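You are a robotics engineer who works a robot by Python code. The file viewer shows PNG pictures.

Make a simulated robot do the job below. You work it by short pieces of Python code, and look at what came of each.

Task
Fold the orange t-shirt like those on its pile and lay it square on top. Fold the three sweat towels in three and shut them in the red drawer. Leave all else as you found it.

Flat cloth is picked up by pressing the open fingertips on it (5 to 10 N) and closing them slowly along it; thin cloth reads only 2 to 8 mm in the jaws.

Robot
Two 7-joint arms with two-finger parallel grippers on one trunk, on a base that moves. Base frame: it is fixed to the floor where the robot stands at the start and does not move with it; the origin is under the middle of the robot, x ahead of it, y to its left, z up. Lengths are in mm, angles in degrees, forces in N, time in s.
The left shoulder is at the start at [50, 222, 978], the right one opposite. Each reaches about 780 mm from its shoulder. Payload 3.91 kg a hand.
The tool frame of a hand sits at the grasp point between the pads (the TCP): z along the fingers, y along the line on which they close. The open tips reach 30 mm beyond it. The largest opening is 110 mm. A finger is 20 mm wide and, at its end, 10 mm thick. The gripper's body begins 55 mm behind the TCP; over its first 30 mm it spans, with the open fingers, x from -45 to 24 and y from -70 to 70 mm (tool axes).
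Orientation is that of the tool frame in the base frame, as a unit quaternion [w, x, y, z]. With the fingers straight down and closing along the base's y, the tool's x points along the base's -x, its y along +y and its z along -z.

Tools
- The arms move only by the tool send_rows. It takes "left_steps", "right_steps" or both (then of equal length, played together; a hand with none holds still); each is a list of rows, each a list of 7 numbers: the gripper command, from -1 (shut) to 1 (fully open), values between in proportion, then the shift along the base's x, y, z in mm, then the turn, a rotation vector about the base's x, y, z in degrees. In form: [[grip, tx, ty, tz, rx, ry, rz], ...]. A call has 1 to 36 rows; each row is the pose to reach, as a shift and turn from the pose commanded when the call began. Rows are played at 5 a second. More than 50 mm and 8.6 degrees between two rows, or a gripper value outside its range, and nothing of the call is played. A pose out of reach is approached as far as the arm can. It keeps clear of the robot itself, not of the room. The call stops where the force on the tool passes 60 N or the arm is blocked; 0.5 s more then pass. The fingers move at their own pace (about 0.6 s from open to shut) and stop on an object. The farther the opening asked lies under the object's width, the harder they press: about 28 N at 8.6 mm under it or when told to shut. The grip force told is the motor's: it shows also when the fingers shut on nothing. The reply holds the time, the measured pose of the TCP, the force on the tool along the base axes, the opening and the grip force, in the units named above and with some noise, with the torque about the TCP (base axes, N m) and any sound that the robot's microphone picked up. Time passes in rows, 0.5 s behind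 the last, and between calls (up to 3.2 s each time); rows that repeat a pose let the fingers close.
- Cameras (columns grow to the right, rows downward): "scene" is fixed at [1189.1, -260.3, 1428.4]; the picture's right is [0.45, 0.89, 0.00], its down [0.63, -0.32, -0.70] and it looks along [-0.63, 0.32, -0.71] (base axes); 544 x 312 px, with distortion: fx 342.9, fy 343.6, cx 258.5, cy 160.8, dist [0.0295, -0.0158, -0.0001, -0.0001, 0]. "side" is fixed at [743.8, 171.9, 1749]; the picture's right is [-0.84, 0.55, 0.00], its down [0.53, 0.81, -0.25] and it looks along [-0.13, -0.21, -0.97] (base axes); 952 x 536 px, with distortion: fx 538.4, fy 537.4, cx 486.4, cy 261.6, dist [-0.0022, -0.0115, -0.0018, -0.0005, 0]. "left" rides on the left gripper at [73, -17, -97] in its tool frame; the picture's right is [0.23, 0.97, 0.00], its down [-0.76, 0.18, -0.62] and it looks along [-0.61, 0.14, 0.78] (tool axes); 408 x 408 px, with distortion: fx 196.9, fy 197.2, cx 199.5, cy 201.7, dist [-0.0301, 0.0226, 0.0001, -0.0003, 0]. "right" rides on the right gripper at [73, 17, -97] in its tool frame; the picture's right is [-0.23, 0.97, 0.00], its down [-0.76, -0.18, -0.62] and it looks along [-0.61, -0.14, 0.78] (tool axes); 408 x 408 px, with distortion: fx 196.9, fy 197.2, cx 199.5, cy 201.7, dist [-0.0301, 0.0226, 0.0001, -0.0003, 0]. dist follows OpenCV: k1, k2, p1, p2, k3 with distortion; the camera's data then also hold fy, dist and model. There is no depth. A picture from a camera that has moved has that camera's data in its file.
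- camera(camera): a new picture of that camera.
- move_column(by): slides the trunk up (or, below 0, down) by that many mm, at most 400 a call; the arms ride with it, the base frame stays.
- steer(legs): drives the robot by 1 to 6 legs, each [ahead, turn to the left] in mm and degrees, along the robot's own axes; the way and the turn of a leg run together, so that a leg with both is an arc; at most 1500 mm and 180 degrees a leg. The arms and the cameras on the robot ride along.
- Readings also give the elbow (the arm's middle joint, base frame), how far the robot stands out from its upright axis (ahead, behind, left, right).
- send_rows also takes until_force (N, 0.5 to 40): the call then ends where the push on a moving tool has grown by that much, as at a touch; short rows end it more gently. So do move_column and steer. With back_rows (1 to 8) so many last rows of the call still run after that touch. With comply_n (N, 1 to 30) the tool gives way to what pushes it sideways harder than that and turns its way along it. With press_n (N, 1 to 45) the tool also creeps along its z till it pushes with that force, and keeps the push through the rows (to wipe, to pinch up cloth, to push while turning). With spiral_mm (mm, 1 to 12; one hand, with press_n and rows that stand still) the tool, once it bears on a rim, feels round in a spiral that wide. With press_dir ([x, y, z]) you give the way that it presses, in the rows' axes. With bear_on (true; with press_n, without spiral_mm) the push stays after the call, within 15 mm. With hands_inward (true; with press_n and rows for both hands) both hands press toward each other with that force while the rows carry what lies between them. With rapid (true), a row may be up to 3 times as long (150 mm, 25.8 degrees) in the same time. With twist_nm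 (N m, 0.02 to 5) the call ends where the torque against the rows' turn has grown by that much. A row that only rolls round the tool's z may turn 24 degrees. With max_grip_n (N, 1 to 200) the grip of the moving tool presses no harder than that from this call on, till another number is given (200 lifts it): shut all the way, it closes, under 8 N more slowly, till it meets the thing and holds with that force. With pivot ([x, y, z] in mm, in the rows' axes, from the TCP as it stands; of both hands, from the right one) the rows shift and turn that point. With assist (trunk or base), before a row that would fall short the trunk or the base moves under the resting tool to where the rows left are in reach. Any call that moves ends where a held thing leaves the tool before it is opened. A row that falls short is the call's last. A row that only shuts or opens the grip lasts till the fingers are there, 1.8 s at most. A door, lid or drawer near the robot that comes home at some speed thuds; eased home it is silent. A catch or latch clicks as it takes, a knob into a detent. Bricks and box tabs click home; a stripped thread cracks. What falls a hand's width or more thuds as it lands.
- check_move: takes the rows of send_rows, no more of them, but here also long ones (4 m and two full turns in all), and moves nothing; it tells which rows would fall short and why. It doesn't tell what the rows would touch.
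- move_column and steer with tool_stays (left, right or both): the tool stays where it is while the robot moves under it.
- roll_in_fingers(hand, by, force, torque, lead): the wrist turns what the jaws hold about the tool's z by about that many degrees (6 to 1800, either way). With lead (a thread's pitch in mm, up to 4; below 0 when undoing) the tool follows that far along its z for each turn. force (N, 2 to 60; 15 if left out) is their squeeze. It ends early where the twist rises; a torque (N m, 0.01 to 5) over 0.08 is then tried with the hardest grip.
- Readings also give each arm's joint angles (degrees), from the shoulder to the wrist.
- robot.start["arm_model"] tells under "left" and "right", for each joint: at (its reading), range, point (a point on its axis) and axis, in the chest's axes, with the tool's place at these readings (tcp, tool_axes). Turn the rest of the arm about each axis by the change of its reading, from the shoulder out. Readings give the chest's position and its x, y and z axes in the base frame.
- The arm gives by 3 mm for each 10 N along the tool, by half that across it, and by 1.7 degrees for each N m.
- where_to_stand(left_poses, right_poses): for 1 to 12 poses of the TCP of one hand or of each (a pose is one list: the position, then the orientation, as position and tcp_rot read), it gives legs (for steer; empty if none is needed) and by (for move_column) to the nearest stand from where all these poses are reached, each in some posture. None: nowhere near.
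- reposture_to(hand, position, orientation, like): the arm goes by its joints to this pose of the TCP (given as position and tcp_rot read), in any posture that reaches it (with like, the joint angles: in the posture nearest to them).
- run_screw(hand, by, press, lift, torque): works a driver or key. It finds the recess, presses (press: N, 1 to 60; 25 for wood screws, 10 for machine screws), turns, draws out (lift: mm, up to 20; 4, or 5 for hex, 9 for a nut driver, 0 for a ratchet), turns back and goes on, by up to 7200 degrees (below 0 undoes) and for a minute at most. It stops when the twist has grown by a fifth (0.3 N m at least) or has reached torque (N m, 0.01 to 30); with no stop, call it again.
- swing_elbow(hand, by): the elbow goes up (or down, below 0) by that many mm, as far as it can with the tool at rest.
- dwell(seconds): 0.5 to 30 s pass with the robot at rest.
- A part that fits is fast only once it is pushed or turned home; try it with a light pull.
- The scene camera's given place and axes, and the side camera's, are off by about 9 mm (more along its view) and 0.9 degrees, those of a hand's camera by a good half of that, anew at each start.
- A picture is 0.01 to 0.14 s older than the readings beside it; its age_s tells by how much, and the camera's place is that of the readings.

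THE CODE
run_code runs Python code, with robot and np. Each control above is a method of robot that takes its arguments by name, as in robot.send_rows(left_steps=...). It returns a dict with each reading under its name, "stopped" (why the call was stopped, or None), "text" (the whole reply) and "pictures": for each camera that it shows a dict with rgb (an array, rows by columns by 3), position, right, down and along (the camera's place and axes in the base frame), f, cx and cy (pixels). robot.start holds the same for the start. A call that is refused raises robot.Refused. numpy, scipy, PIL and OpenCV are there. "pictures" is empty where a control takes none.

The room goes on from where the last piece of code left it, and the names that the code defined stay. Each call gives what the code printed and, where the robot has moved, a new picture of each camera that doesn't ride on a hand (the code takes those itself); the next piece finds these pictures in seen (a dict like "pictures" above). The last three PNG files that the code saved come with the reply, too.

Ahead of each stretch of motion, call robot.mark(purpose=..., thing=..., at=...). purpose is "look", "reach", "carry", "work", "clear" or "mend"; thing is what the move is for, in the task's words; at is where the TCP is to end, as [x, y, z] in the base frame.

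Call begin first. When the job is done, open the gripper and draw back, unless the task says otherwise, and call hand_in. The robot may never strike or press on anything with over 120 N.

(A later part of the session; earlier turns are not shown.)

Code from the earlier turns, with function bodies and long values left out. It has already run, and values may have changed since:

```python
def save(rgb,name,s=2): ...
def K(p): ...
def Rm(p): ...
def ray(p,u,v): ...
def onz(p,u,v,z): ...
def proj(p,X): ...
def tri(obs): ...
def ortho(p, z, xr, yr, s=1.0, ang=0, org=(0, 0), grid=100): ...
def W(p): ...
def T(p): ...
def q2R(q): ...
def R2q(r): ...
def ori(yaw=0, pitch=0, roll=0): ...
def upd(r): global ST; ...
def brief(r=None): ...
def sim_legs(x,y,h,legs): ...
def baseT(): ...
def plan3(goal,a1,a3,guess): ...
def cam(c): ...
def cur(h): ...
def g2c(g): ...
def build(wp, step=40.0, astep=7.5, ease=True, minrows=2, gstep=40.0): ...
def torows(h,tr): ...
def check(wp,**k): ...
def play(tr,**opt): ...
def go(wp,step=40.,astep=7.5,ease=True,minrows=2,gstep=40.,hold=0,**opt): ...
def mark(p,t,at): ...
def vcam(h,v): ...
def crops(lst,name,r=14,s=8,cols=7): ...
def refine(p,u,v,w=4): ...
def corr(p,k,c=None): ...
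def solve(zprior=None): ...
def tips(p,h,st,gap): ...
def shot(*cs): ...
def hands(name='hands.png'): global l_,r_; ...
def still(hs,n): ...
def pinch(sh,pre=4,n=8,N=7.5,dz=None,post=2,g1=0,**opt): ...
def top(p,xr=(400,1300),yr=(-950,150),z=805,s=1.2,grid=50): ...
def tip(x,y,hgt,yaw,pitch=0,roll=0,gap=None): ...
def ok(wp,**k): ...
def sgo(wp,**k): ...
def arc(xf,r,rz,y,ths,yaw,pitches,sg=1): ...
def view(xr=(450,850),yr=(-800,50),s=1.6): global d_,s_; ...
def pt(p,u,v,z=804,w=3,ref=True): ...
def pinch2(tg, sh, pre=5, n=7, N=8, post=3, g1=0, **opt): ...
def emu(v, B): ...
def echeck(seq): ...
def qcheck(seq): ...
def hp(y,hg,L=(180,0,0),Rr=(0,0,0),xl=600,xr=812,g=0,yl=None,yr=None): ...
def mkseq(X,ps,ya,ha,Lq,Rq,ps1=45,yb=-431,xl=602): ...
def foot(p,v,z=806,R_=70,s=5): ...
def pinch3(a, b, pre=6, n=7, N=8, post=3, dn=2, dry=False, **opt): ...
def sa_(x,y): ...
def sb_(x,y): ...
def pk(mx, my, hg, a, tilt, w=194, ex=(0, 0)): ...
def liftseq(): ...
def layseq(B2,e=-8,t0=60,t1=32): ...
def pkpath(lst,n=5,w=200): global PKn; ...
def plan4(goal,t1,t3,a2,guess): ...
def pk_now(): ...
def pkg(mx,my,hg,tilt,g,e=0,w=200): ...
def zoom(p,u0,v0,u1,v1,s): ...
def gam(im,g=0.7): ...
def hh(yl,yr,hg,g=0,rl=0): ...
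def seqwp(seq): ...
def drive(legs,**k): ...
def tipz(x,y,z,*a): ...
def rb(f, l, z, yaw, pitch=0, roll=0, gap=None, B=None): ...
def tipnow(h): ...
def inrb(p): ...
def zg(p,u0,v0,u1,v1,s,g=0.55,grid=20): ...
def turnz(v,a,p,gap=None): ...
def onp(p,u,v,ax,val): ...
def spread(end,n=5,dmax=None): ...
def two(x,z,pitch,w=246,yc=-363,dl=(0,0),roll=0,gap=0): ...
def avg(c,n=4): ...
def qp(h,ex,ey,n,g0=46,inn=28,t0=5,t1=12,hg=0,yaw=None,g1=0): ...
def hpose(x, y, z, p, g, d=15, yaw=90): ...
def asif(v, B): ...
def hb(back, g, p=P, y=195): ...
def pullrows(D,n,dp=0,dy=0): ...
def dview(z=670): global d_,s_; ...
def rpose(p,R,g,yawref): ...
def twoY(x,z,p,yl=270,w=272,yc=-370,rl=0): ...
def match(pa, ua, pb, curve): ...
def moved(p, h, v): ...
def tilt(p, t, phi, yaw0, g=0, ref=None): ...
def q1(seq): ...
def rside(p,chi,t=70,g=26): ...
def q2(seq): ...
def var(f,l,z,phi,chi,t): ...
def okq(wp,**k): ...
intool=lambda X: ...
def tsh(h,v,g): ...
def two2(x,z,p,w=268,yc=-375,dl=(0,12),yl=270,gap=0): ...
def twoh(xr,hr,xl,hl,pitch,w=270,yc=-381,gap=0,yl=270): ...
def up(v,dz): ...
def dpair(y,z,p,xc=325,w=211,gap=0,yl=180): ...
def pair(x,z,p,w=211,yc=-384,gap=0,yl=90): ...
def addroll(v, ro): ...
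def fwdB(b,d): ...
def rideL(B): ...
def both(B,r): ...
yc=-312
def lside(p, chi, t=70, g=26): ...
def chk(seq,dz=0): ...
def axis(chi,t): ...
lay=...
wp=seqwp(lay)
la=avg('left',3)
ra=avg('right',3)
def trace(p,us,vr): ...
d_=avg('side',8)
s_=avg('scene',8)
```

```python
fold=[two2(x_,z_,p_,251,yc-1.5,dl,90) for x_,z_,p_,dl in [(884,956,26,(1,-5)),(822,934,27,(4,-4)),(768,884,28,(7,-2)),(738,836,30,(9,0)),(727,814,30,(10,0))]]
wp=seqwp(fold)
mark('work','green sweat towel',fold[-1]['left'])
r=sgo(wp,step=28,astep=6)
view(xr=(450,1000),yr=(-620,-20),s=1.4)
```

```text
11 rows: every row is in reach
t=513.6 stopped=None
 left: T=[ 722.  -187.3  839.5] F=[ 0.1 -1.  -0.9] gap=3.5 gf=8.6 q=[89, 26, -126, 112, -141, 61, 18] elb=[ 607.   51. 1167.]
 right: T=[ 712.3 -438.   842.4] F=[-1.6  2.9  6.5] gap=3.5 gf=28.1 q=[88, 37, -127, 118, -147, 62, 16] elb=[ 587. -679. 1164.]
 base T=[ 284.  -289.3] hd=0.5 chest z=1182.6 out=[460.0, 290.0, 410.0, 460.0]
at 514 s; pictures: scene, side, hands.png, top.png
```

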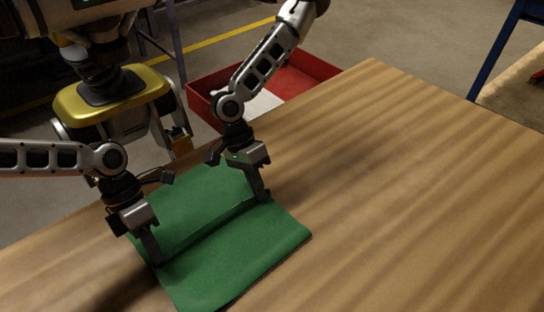

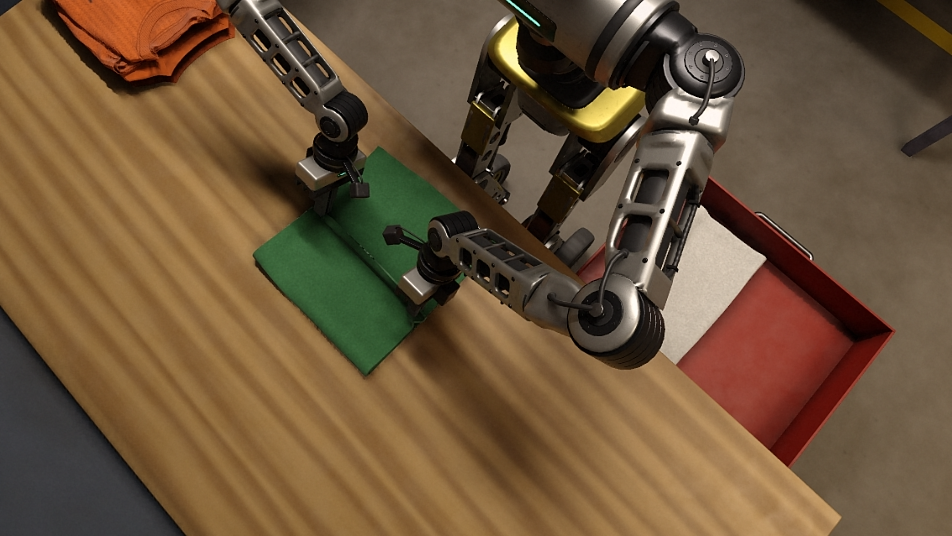

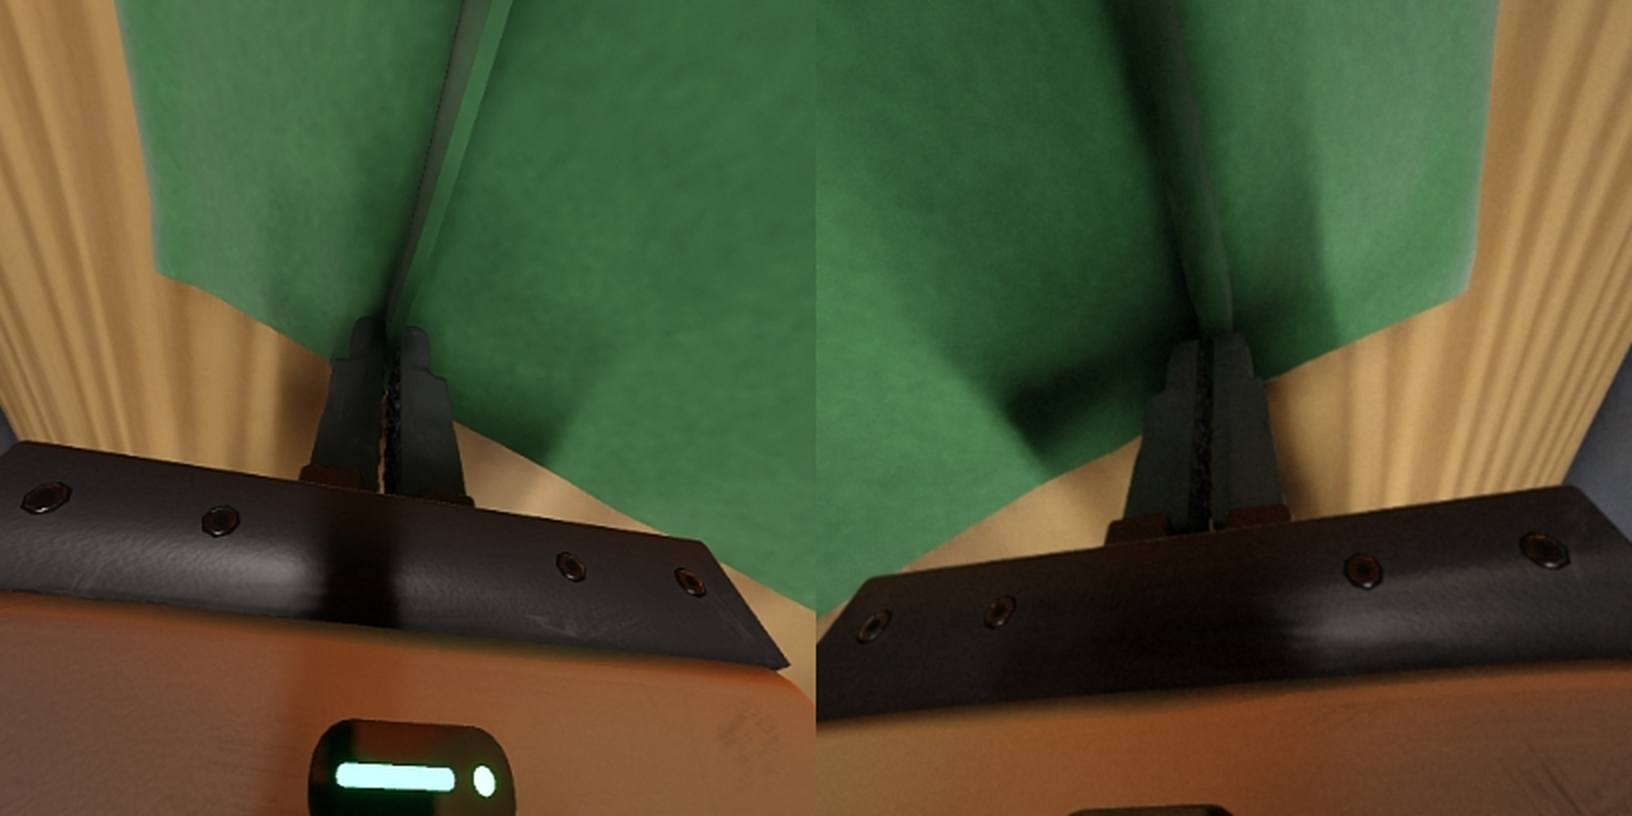

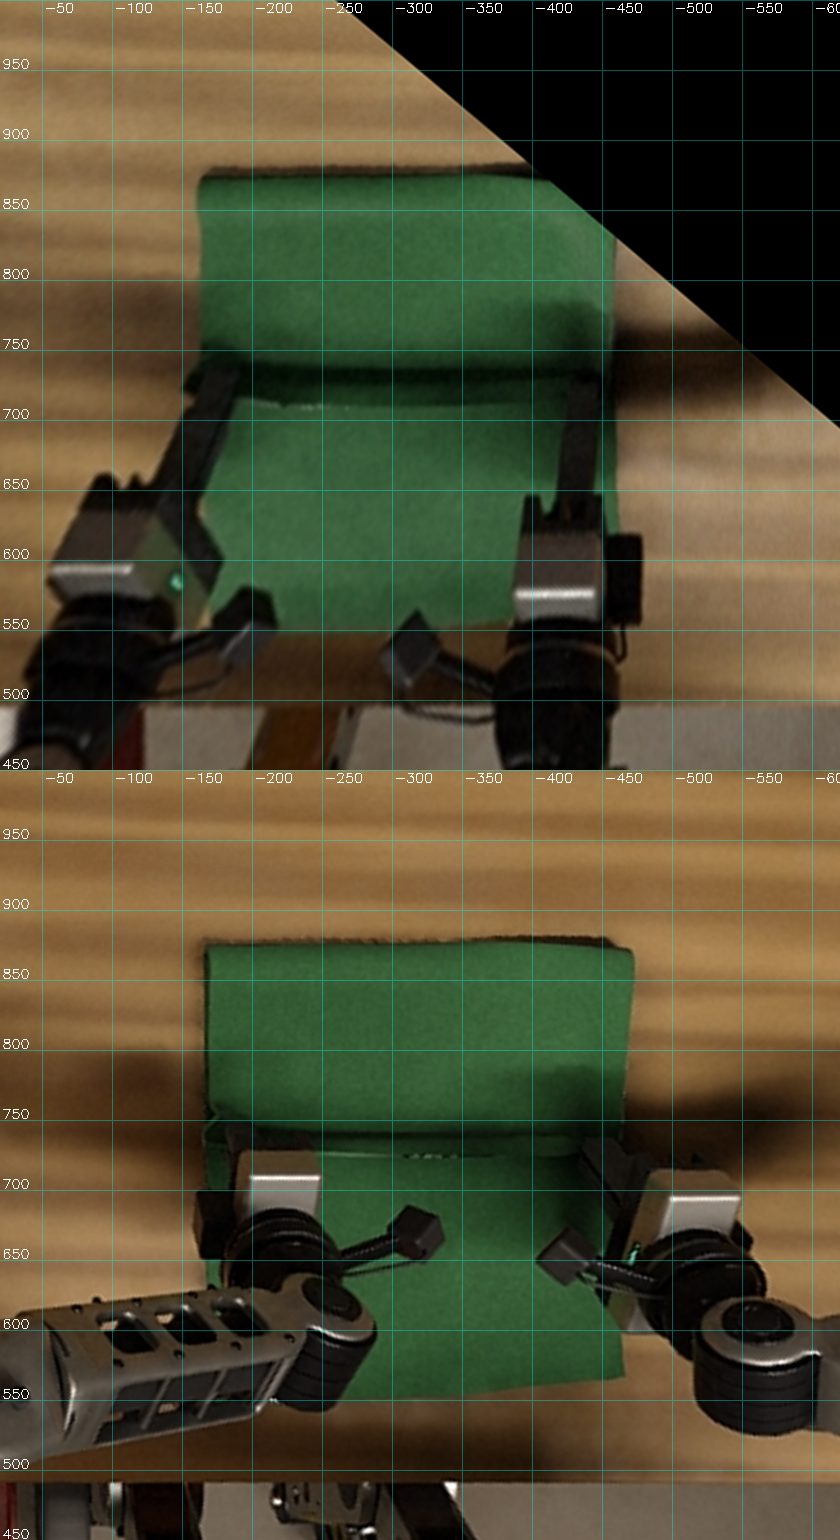

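```python
rel=[two2(x_,z_,p_,251,yc-1.5,(10,0),90,g_) for x_,z_,p_,g_ in [(724,821,30,24),(712,842,30,28),(705,865,26,36)]]
for ex in (876,872,868):
  for t0,t1 in ((5,10),(4,8),(3,6)):
    L=qp('left',ex,-192,0,g0=44,inn=28,t0=t0,t1=t1,yaw=90);R_=qp('right',ex,-434,0,g0=44,inn=28,t0=t0,t1=t1)
    s=rel+[two2(790,885,10,245,yc-1,(0,0),90,44)]+[{'left':L[i],'right':R_[i]} for i in range(3)]+[{'left':up(L[2],-5),'right':up(R_[2],-5)}]
    print(ex,t0,t1,chk(s),'| trunk -30',chk(s,30))
print(np.round(L,1))
```

```text
876 5 10 the arm is s | trunk -30 ok
876 4 8 ok | trunk -30 ok
876 3 6 ok | trunk -30 ok
872 5 10 ok | trunk -30 ok
872 4 8 ok | trunk -30 ok
872 3 6 ok | trunk -30 ok
868 5 10 ok | trunk -30 ok
868 4 8 ok | trunk -30 ok
868 3 6 ok | trunk -30 ok
[[ 863.6 -192.   855.6   90.    -3.    -0.    44. ]
 [ 863.6 -192.   836.6   90.    -3.    -0.    44. ]
 [ 846.1 -192.   836.2   90.    -6.    -0.     0. ]]
at 514 s; pictures: scene, side
```

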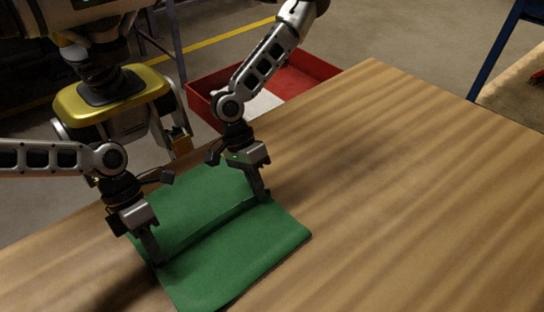

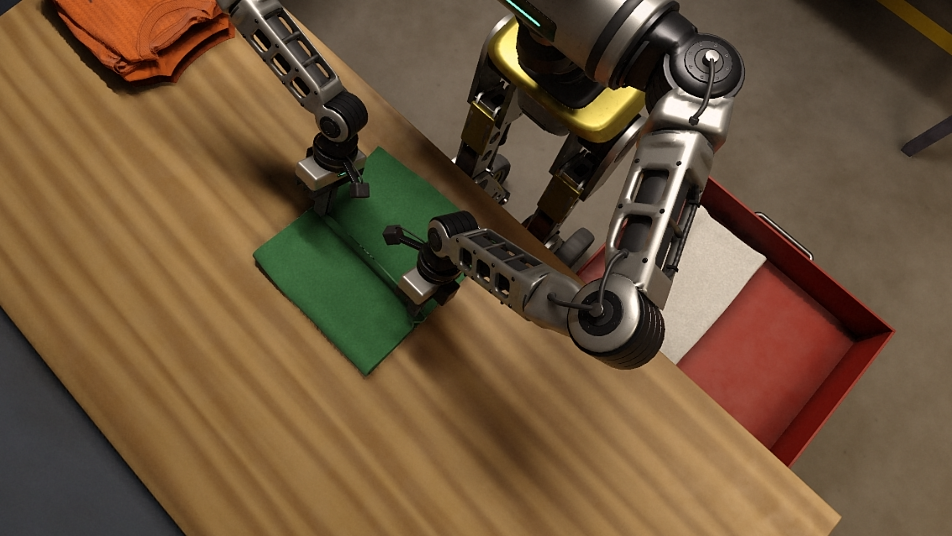

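```python
L=qp('left',876,-192,0,g0=44,inn=30,t0=4.5,t1=9,yaw=90);R_=qp('right',876,-434,0,g0=44,inn=30,t0=4.5,t1=9)
print(chk(rel+[two2(790,885,10,245,yc-1,(0,0),90,44)]+[{'left':L[i],'right':R_[i]} for i in range(3)]+[{'left':up(L[2],-5),'right':up(R_[2],-5)}]))
rel=[two2(x_,z_,p_,251,yc-1.5,(10,-1),90,g_) for x_,z_,p_,g_ in [(725,820,30,12),(723,824,30,26),(712,843,30,28)]]
tr=build(seqwp(rel),step=12,gstep=10,ease=False)
mark('clear','green sweat towel',rel[-1]['left'])
r=play(tr);brief(r)
if not r['stopped']:
    seq=[two2(716,868,24,250,yc-1,(8,0),90,38),two2(795,878,8,245,yc-1,(2,0),90,44),{'left':up(L[0],10),'right':up(R_[0],10)}]
    mark('reach','green sweat towel',L[2])
    r=sgo(seqwp(seq),step=32,astep=7)
view(xr=(450,1000),yr=(-620,-20),s=1.4)
```

```text
ok
t=515.0 stopped=None
 left: T=[ 707.  -188.4  868.6] F=[ 3.   0.9 -3.1] gap=26.5 gf=0.0 q=[92, 28, -125, 118, -139, 66, 19] elb=[ 605.   57. 1183.]
 right: T=[ 697.1 -440.2  866.3] F=[-0.   0.3 -0.6] gap=26.5 gf=0.2 q=[92, 39, -126, 123, -143, 66, 16] elb=[ 583. -686. 1178.]
 base T=[ 284.  -289.3] hd=0.5 chest z=1182.6 out=[460.0, 290.0, 420.0, 470.0]
8 rows: every row is in reach
t=517.7 stopped=None
 left: T=[ 870.7 -190.9  866.6] F=[ 0.6  1.7 -1.3] gap=42.8 gf=0.1 q=[81, 0, -110, 27, -74, 78, -65] elb=[ 628.  -87. 1133.]
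 right: T=[ 870.1 -434.1  866.4] F=[-1.2 -0.3  1.2] gap=44.0 gf=0.2 q=[83, 10, -110, 39, -74, 75, -63] elb=[ 633. -547. 1143.]
 base T=[ 284.  -289.3] hd=0.5 chest z=1185.1 out=[650.0, 290.0, 290.0, 330.0]
at 518 s; pictures: scene, side, hands.png, top.png
```

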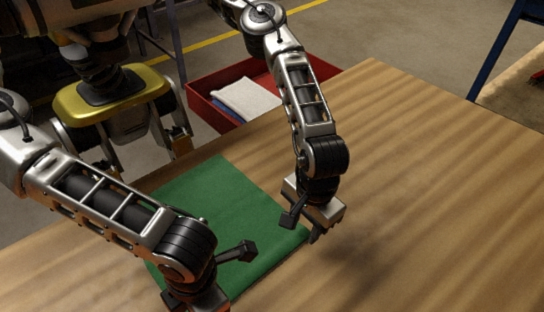

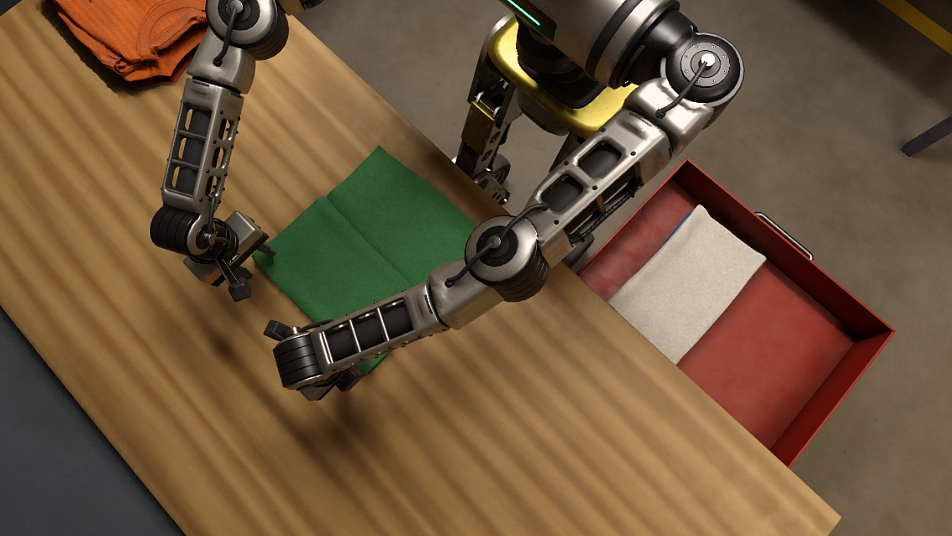

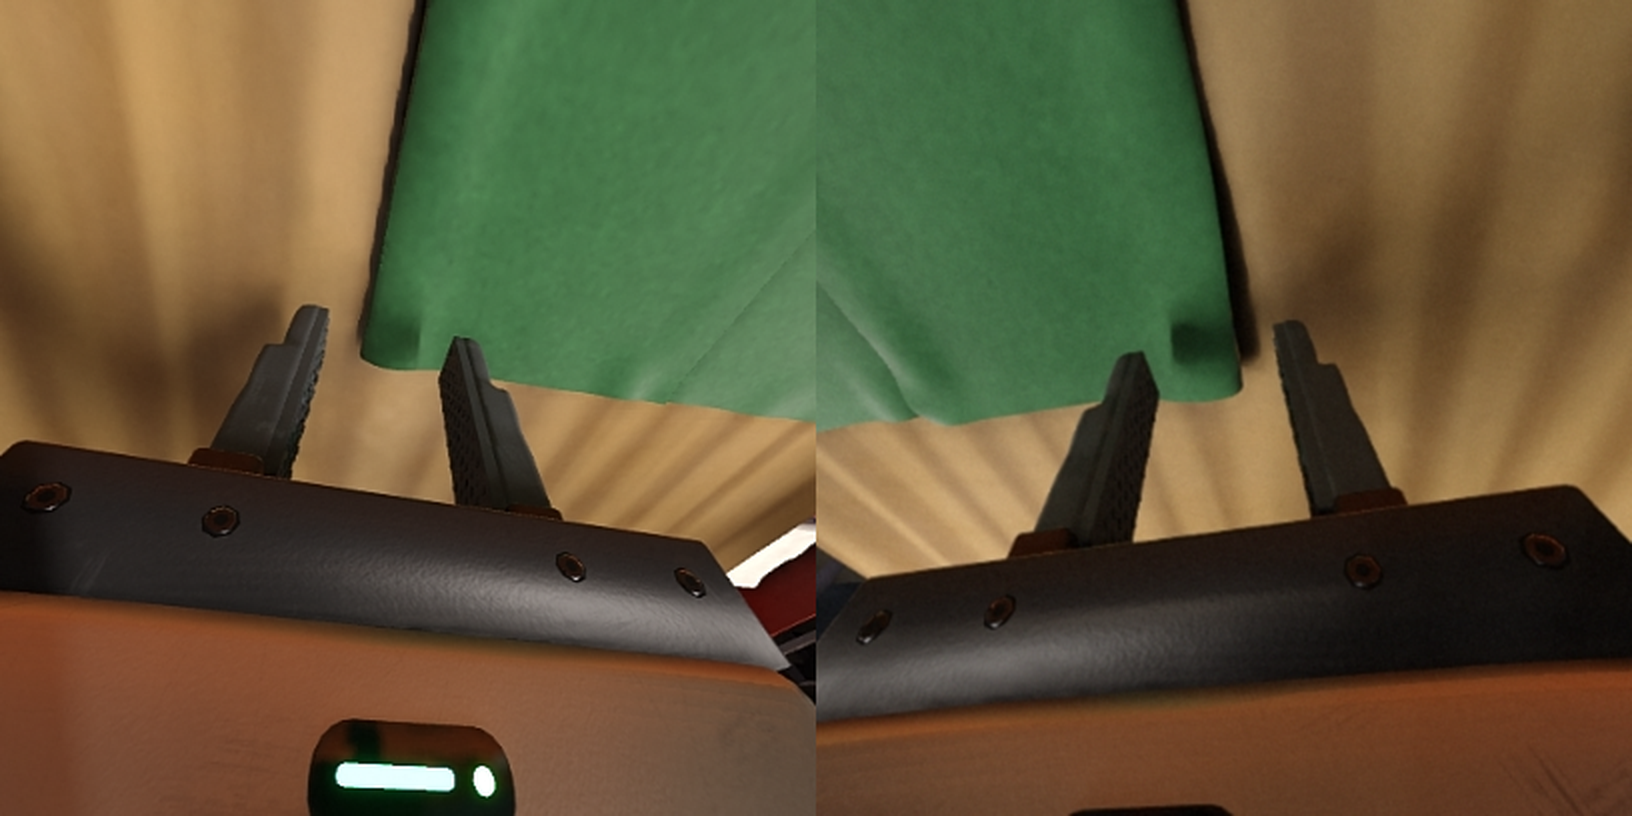

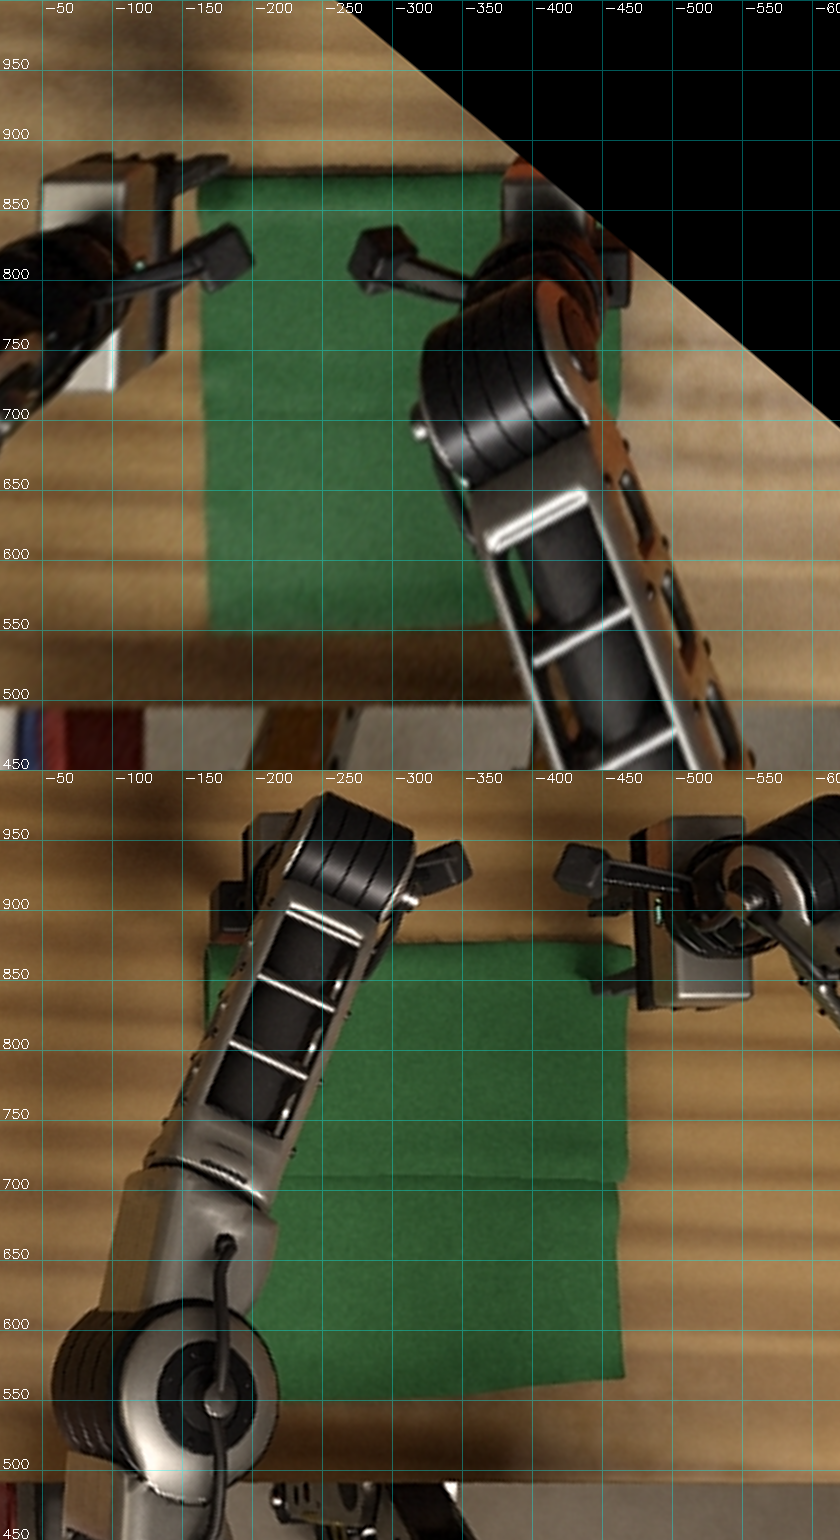

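```python
L=qp('left',875,-192,0,g0=44,inn=30,t0=4.5,t1=9,yaw=90);R_=qp('right',875,-435,0,g0=44,inn=30,t0=4.5,t1=9)
mark('reach','green sweat towel',L[2])
r=pinch3({'left':L[1],'right':R_[1]},{'left':L[2],'right':R_[2]},pre=6,n=8,N=8,post=3,dn=3)
hands()
```

```text
t=518.8 stopped=None
 left: T=[ 869.6 -191.4  833.3] F=[ 2.   1.4 11.9] gap=42.7 gf=0.1 q=[75, -8, -109, 10, -74, 77, -73] elb=[ 616. -126. 1104.]
 right: T=[ 868.9 -435.1  842. ] F=[-1.1 -1.1  1. ] gap=44.0 gf=0.1 q=[80, 8, -110, 33, -75, 74, -65] elb=[ 631. -534. 1126.]
 base T=[ 284.1 -289.3] hd=0.5 chest z=1185.2 out=[650.0, 290.0, 290.0, 310.0]
at 519 s; pictures: scene, side, hands.png
```

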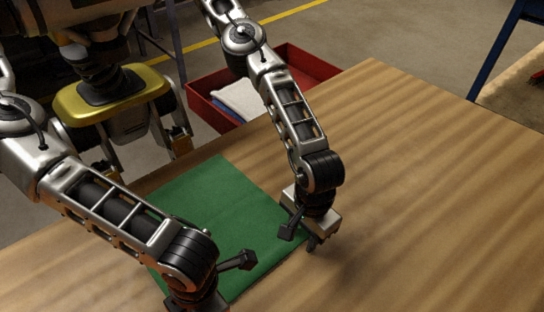

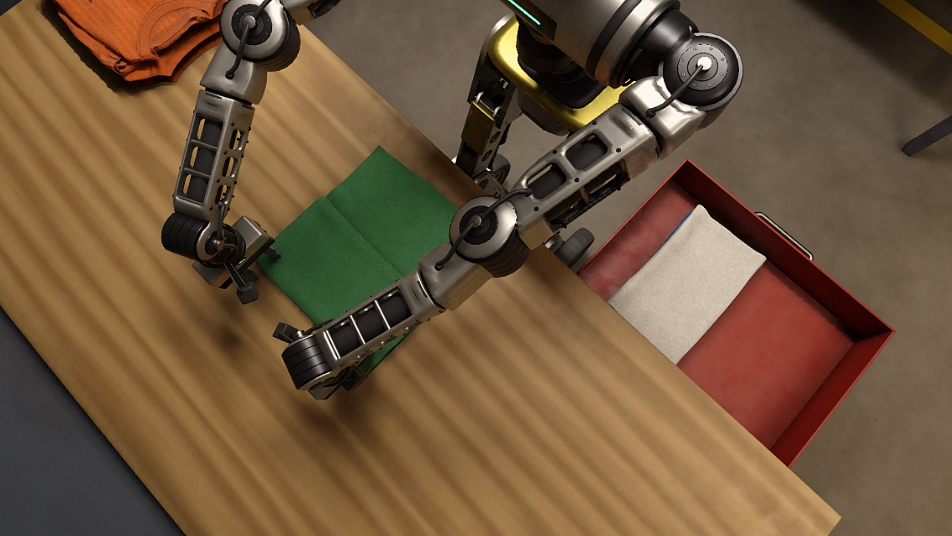

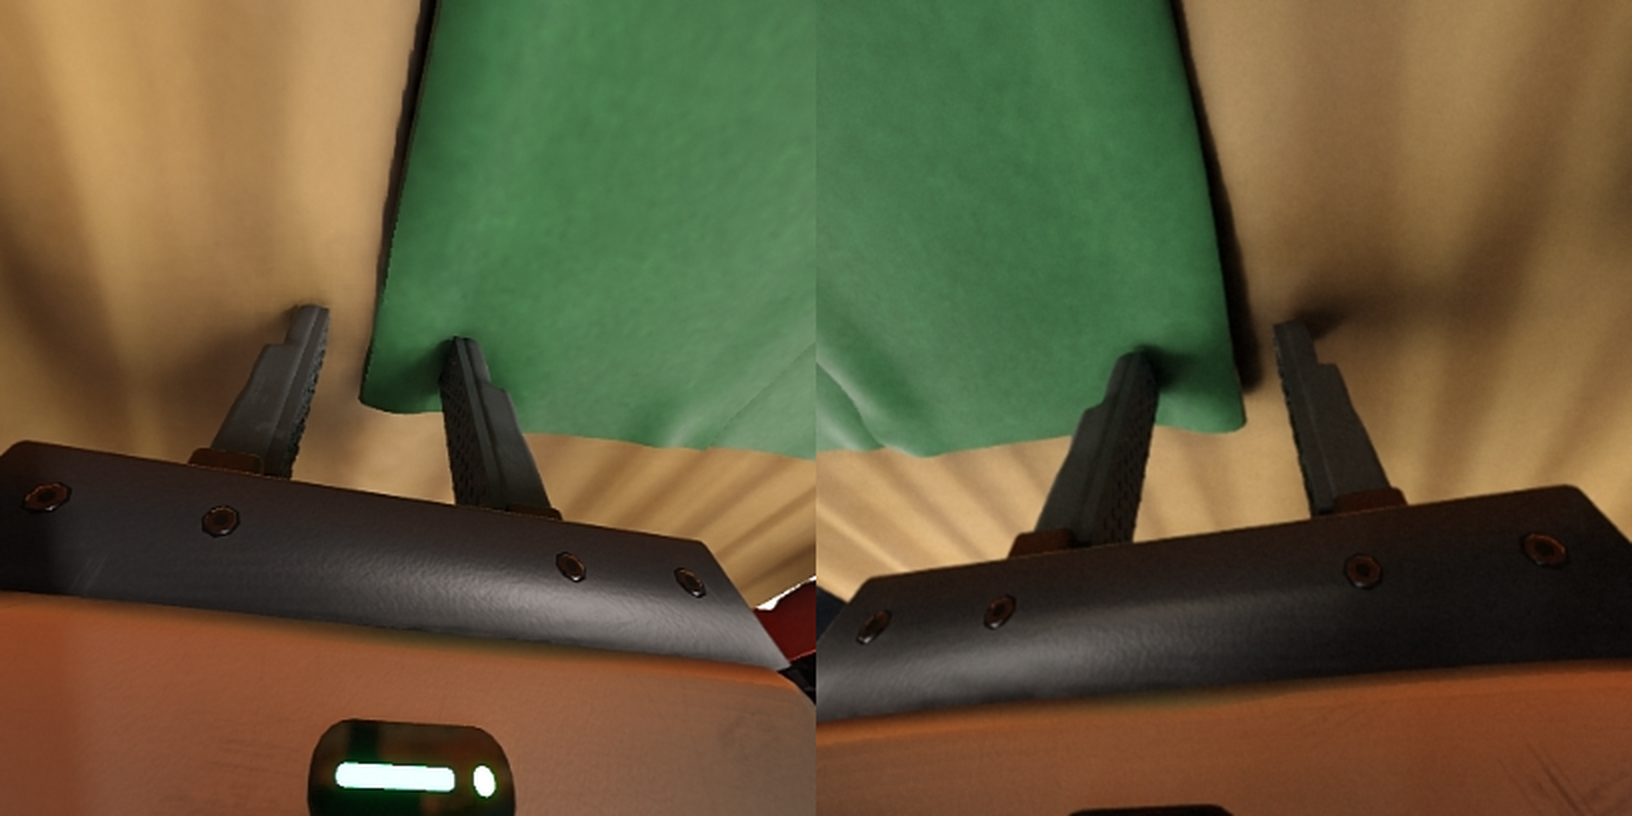

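```python
print([l for l in r['text'].split('\n') if l.split(':')[0] not in r or l.split(':')[0]=='stopped'])
print(cur('left'),cur('right'),tipnow('left'),tipnow('right'))
for t1 in (9,8,7,6):
    L=qp('left',875,-192,0,g0=44,inn=31,t0=4,t1=t1,yaw=90);R_=qp('right',875,-435,0,g0=44,inn=31,t0=4.5,t1=9)
    print(t1,[chk([{'left':up(L[i],dz),'right':up(R_[i],dz)} for i in (1,2)]) for dz in (-5,-10,-15,-20)])
```

```text
[]
[ 869.6 -191.4  833.3   89.8   -4.6    0.     0. ] [ 868.9 -435.1  842.   -90.    -4.6    0.1    0. ] [ 867.2 -191.4  803.4] [ 866.5 -435.   812.1]
9 ['ok', 'ok', 'ok', 'the arm is s']
8 ['ok', 'ok', 'ok', 'alt the arm is s']
7 ['ok', 'ok', 'ok', 'alt the arm is s']
6 ['ok', 'ok', 'ok', 'alt the arm is s']
at 519 s; pictures: scene, side
```

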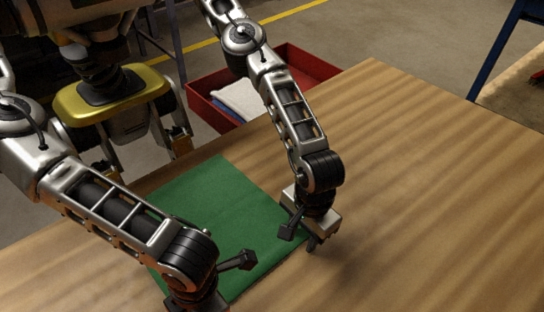

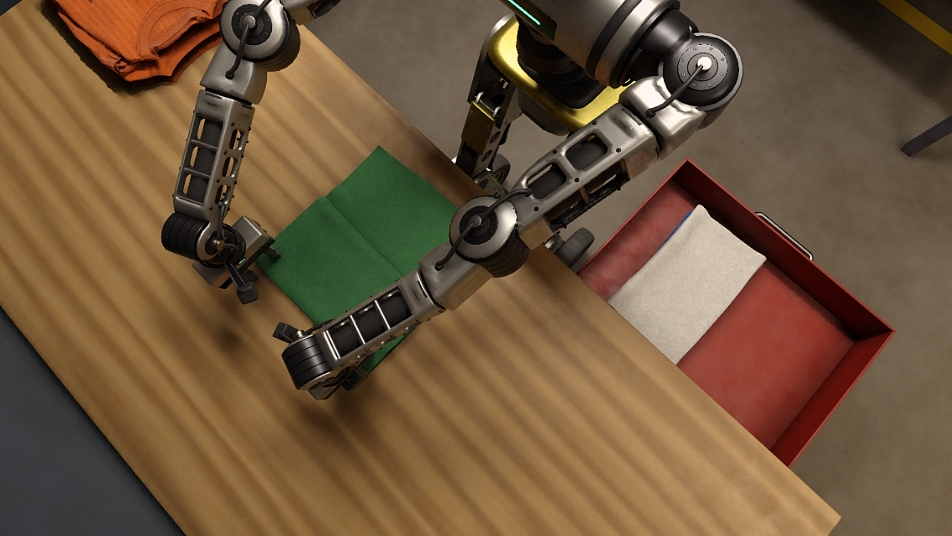

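```python
print(r['text'])
```

```text
t: 518.8
left_position: [890.4, 1.3, 833.3]
left_tcp_rot: [0.031, 0.778, -0.627, -0.025]
left_force: [1.6, 1.8, 11.9]
left_moment: [0.2, 0.4, -0.06]
left_finger_gap: 42.7
left_grip_force: 0.1
left_joint angles: [75.2, -7.8, -109.1, 10.2, -74.4, 76.9, -72.8]
left_elbow: [629.0, 10.0, 1104.0]
left hand out of reach, approached as far as the arm can: row 4 (row 4: the arm is stretched; short by 0.0 mm and 0.0 degrees)
right_position: [942.5, -236.7, 842.0]
right_tcp_rot: [-0.026, 0.625, 0.779, -0.031]
right_force: [-0.8, -1.3, 1.0]
right_moment: [0.02, -0.3, 0.06]
right_finger_gap: 44.0
right_grip_force: 0.1
right_joint angles: [79.9, 8.0, -110.5, 33.4, -74.8, 74.0, -65.3]
right_elbow: [732.0, -385.0, 1126.0]
left joints allow a turn about the tool's z of: [100.0, -240.0]
right joints allow a turn about the tool's z of: [240.0, -100.0]
trunk travel left (down, up): [-426.0, 57.0]
robot x, y, heading: [340.0, -220.9, 13.0]
stands out: [650.0, 290.0, 290.0, 310.0]
chest position: [342.9, -223.7, 1185.2]
chest axes: [[0.974, 0.2267, 0.0008], [-0.2267, 0.974, 0.0001], [-0.0007, -0.0003, 1.0]]
stops so far: 1
at 519 s; pictures: none, as the robot has not moved
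```

```python
aL=tip(866,-191.5,2.5,90,-4.2,0,43);bL=tip(847,-191.5,3.5,90,-7.8,0,0)
aR=tip(866.5,-435,5,-90,-4.5,0,44);bR=tip(847,-435,4.5,-90,-9,0,0)
mark('reach','green sweat towel',bL)
r=pinch3({'left':aL,'right':aR},{'left':bL,'right':bR},pre=3,n=8,N=8,post=3,dn=1)
print([l for l in r['text'].split('\n') if 'reach' in l])
hands()
```

```text
t=521.8 stopped=None
 left: T=[ 850.8 -192.   835.9] F=[1.2 0.5 8.2] gap=5.2 gf=19.6 q=[78, 0, -110, 27, -74, 77, -64] elb=[ 624.  -86. 1116.]
 right: T=[ 854.2 -434.6  836.4] F=[ 1.8 -0.3  8.5] gap=7.9 gf=22.9 q=[79, 8, -110, 32, -74, 77, -66] elb=[ 630. -531. 1121.]
 base T=[ 284.  -289.3] hd=0.5 chest z=1185.0 out=[640.0, 290.0, 290.0, 310.0]
[]
at 522 s; pictures: scene, side, hands.png
```

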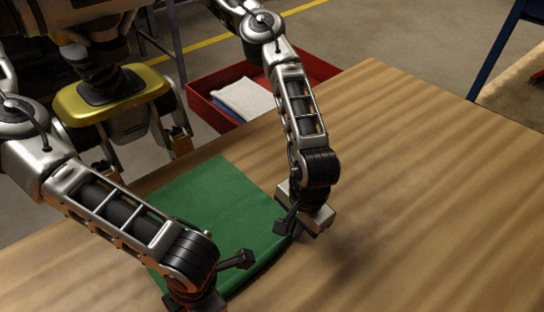

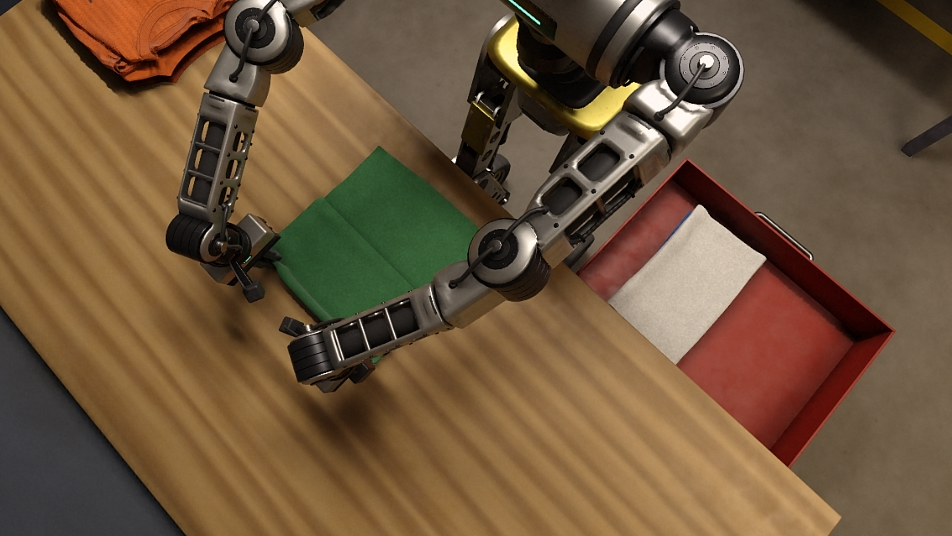

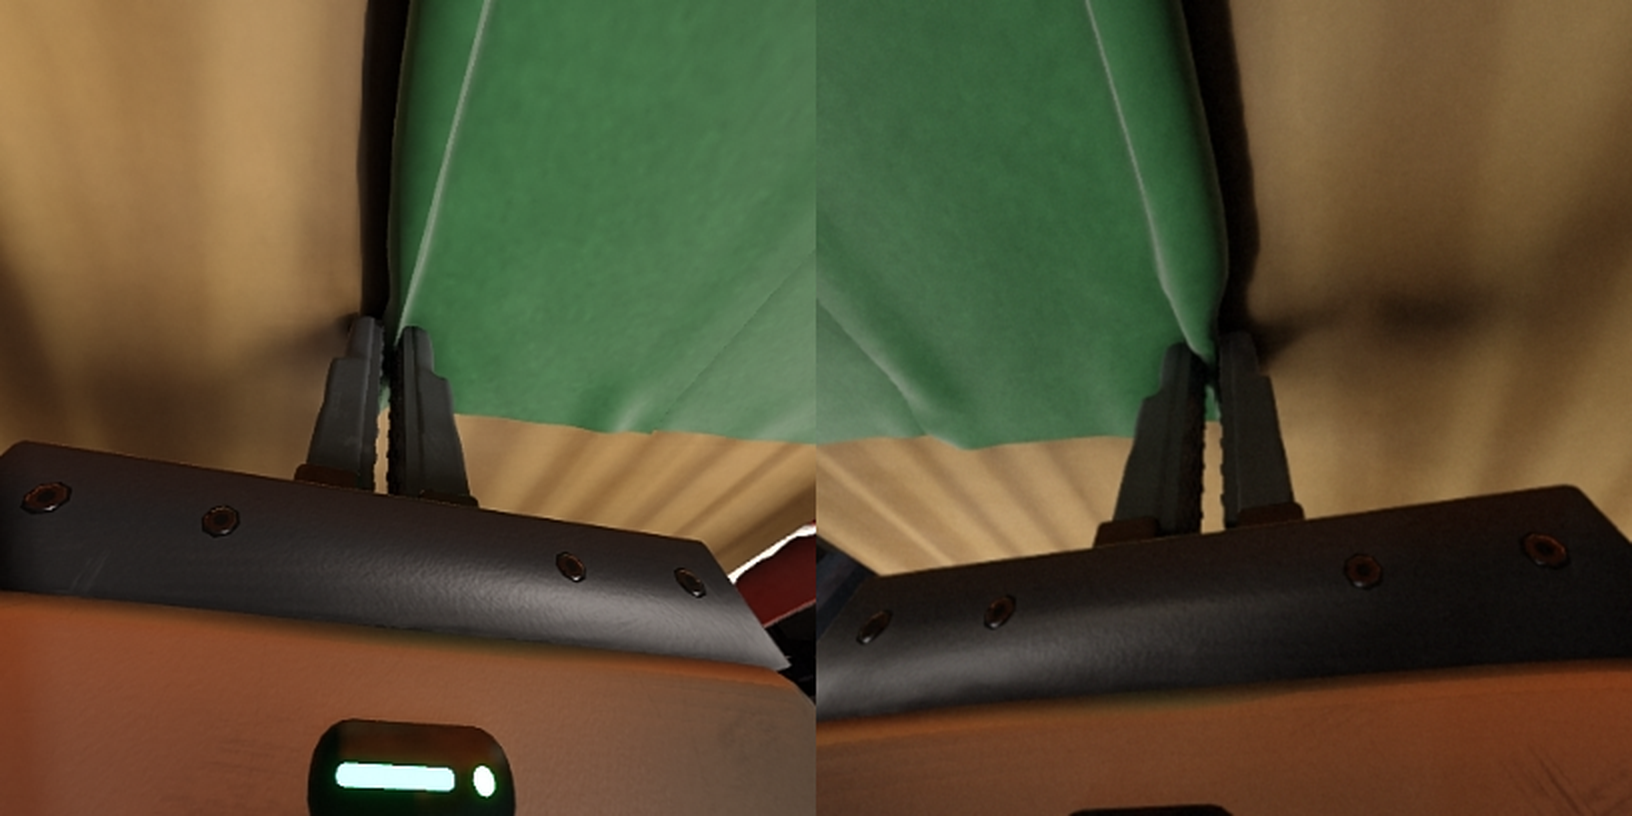

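```python
ycg=-313.3
seq=[twoh(849,14,846,14,-7,243,ycg,yl=90),twoh(812,84,809,84,-2,243,ycg,yl=90),twoh(760,138,757,138,2,243,ycg,yl=90),twoh(718,156,715,156,4,243,ycg-0.5,yl=90)]
wp=seqwp(seq)
mark('work','green sweat towel',seq[-1]['left'])
r=sgo(wp,step=30)
view(xr=(450,950),yr=(-620,-20),s=1.3)
```

```text
9 rows: every row is in reach
t=524.1 stopped=None
 left: T=[ 712.1 -192.8  984.7] F=[ 1.8  0.7 -0.6] gap=5.0 gf=18.2 q=[106, 30, -111, 106, -83, 73, -18] elb=[ 593.   64. 1250.]
 right: T=[ 714.5 -435.7  984.4] F=[-0.4  0.5  0.7] gap=5.0 gf=28.5 q=[107, 39, -113, 109, -85, 73, -22] elb=[ 575. -685. 1247.]
 base T=[ 284.  -289.3] hd=0.5 chest z=1183.8 out=[480.0, 290.0, 420.0, 460.0]
at 525 s; pictures: scene, side, hands.png, top.png
```

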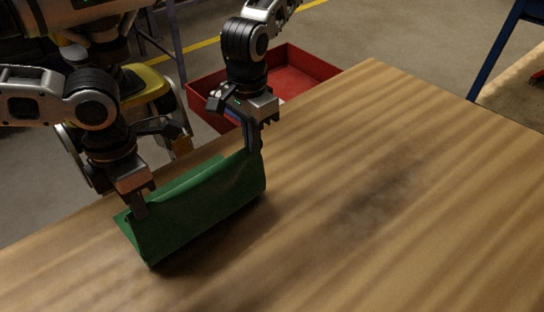

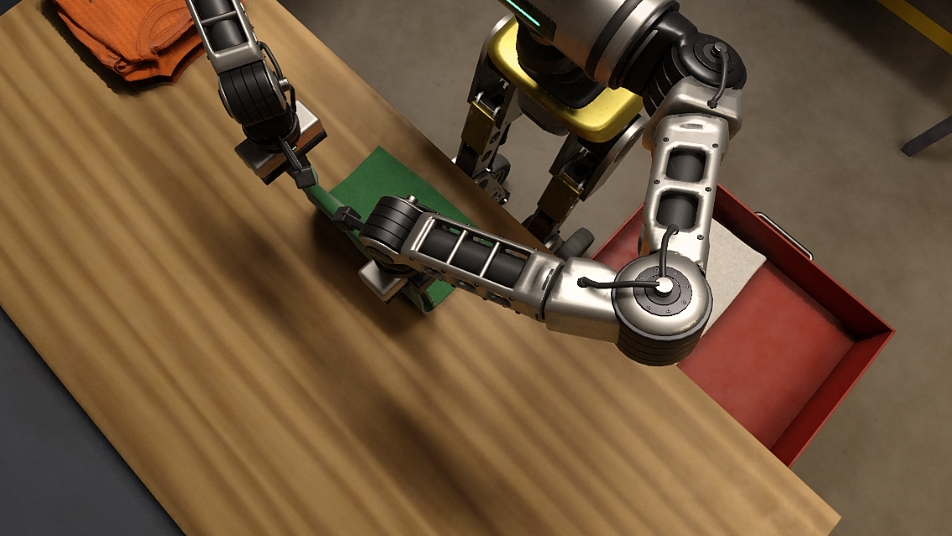

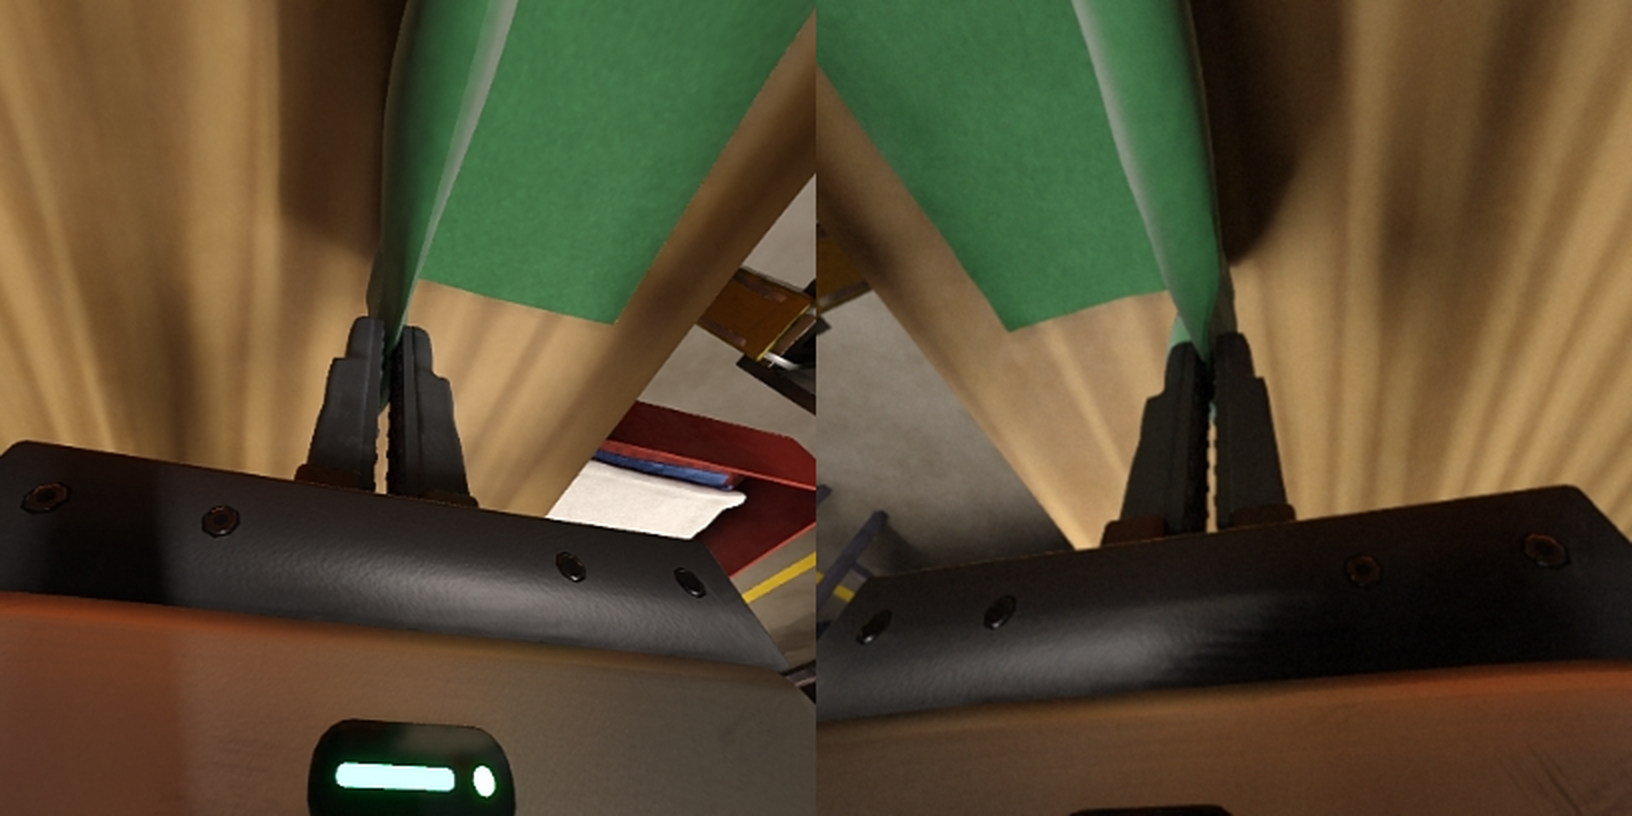

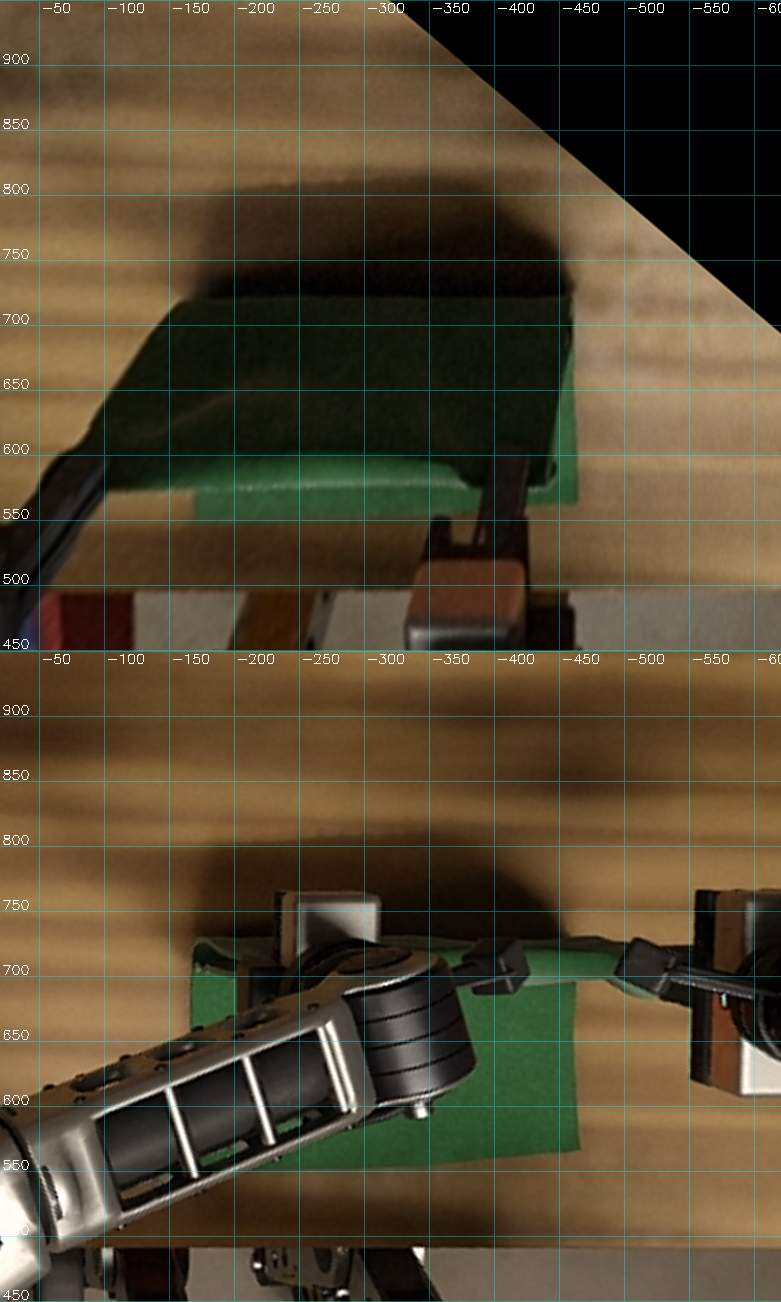

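```python
seq=[twoh(678,146,674,146,5,243,ycg-1,yl=90),twoh(636,116,632,116,7,243,ycg-2,yl=90),twoh(602,74,597,74,10,243,ycg-2.5,yl=90),twoh(584,36,578,36,12,243,ycg-3,yl=90),twoh(579,18,573,18,14,243,ycg-3,yl=90)]
wp=seqwp(seq)
mark('work','green sweat towel',seq[-1]['left'])
r=sgo(wp,step=26)
view(xr=(450,850),yr=(-620,-20),s=1.6)
```

```text
10 rows: every row is in reach
t=528.0 stopped=None
 left: T=[ 565.  -194.5  848.5] F=[-0.6 -0.6 -1.3] gap=4.8 gf=17.5 q=[90, 25, -128, 134, -132, 70, 30] elb=[ 610.   45. 1168.]
 right: T=[ 571.5 -437.4  849.5] F=[-0.9  0.8  2.7] gap=4.8 gf=28.2 q=[88, 40, -128, 138, -137, 71, 21] elb=[ 578. -692. 1160.]
 base T=[ 284.  -289.3] hd=0.5 chest z=1182.7 out=[390.0, 290.0, 400.0, 470.0]
at 528 s; pictures: scene, side, hands.png, top.png
```

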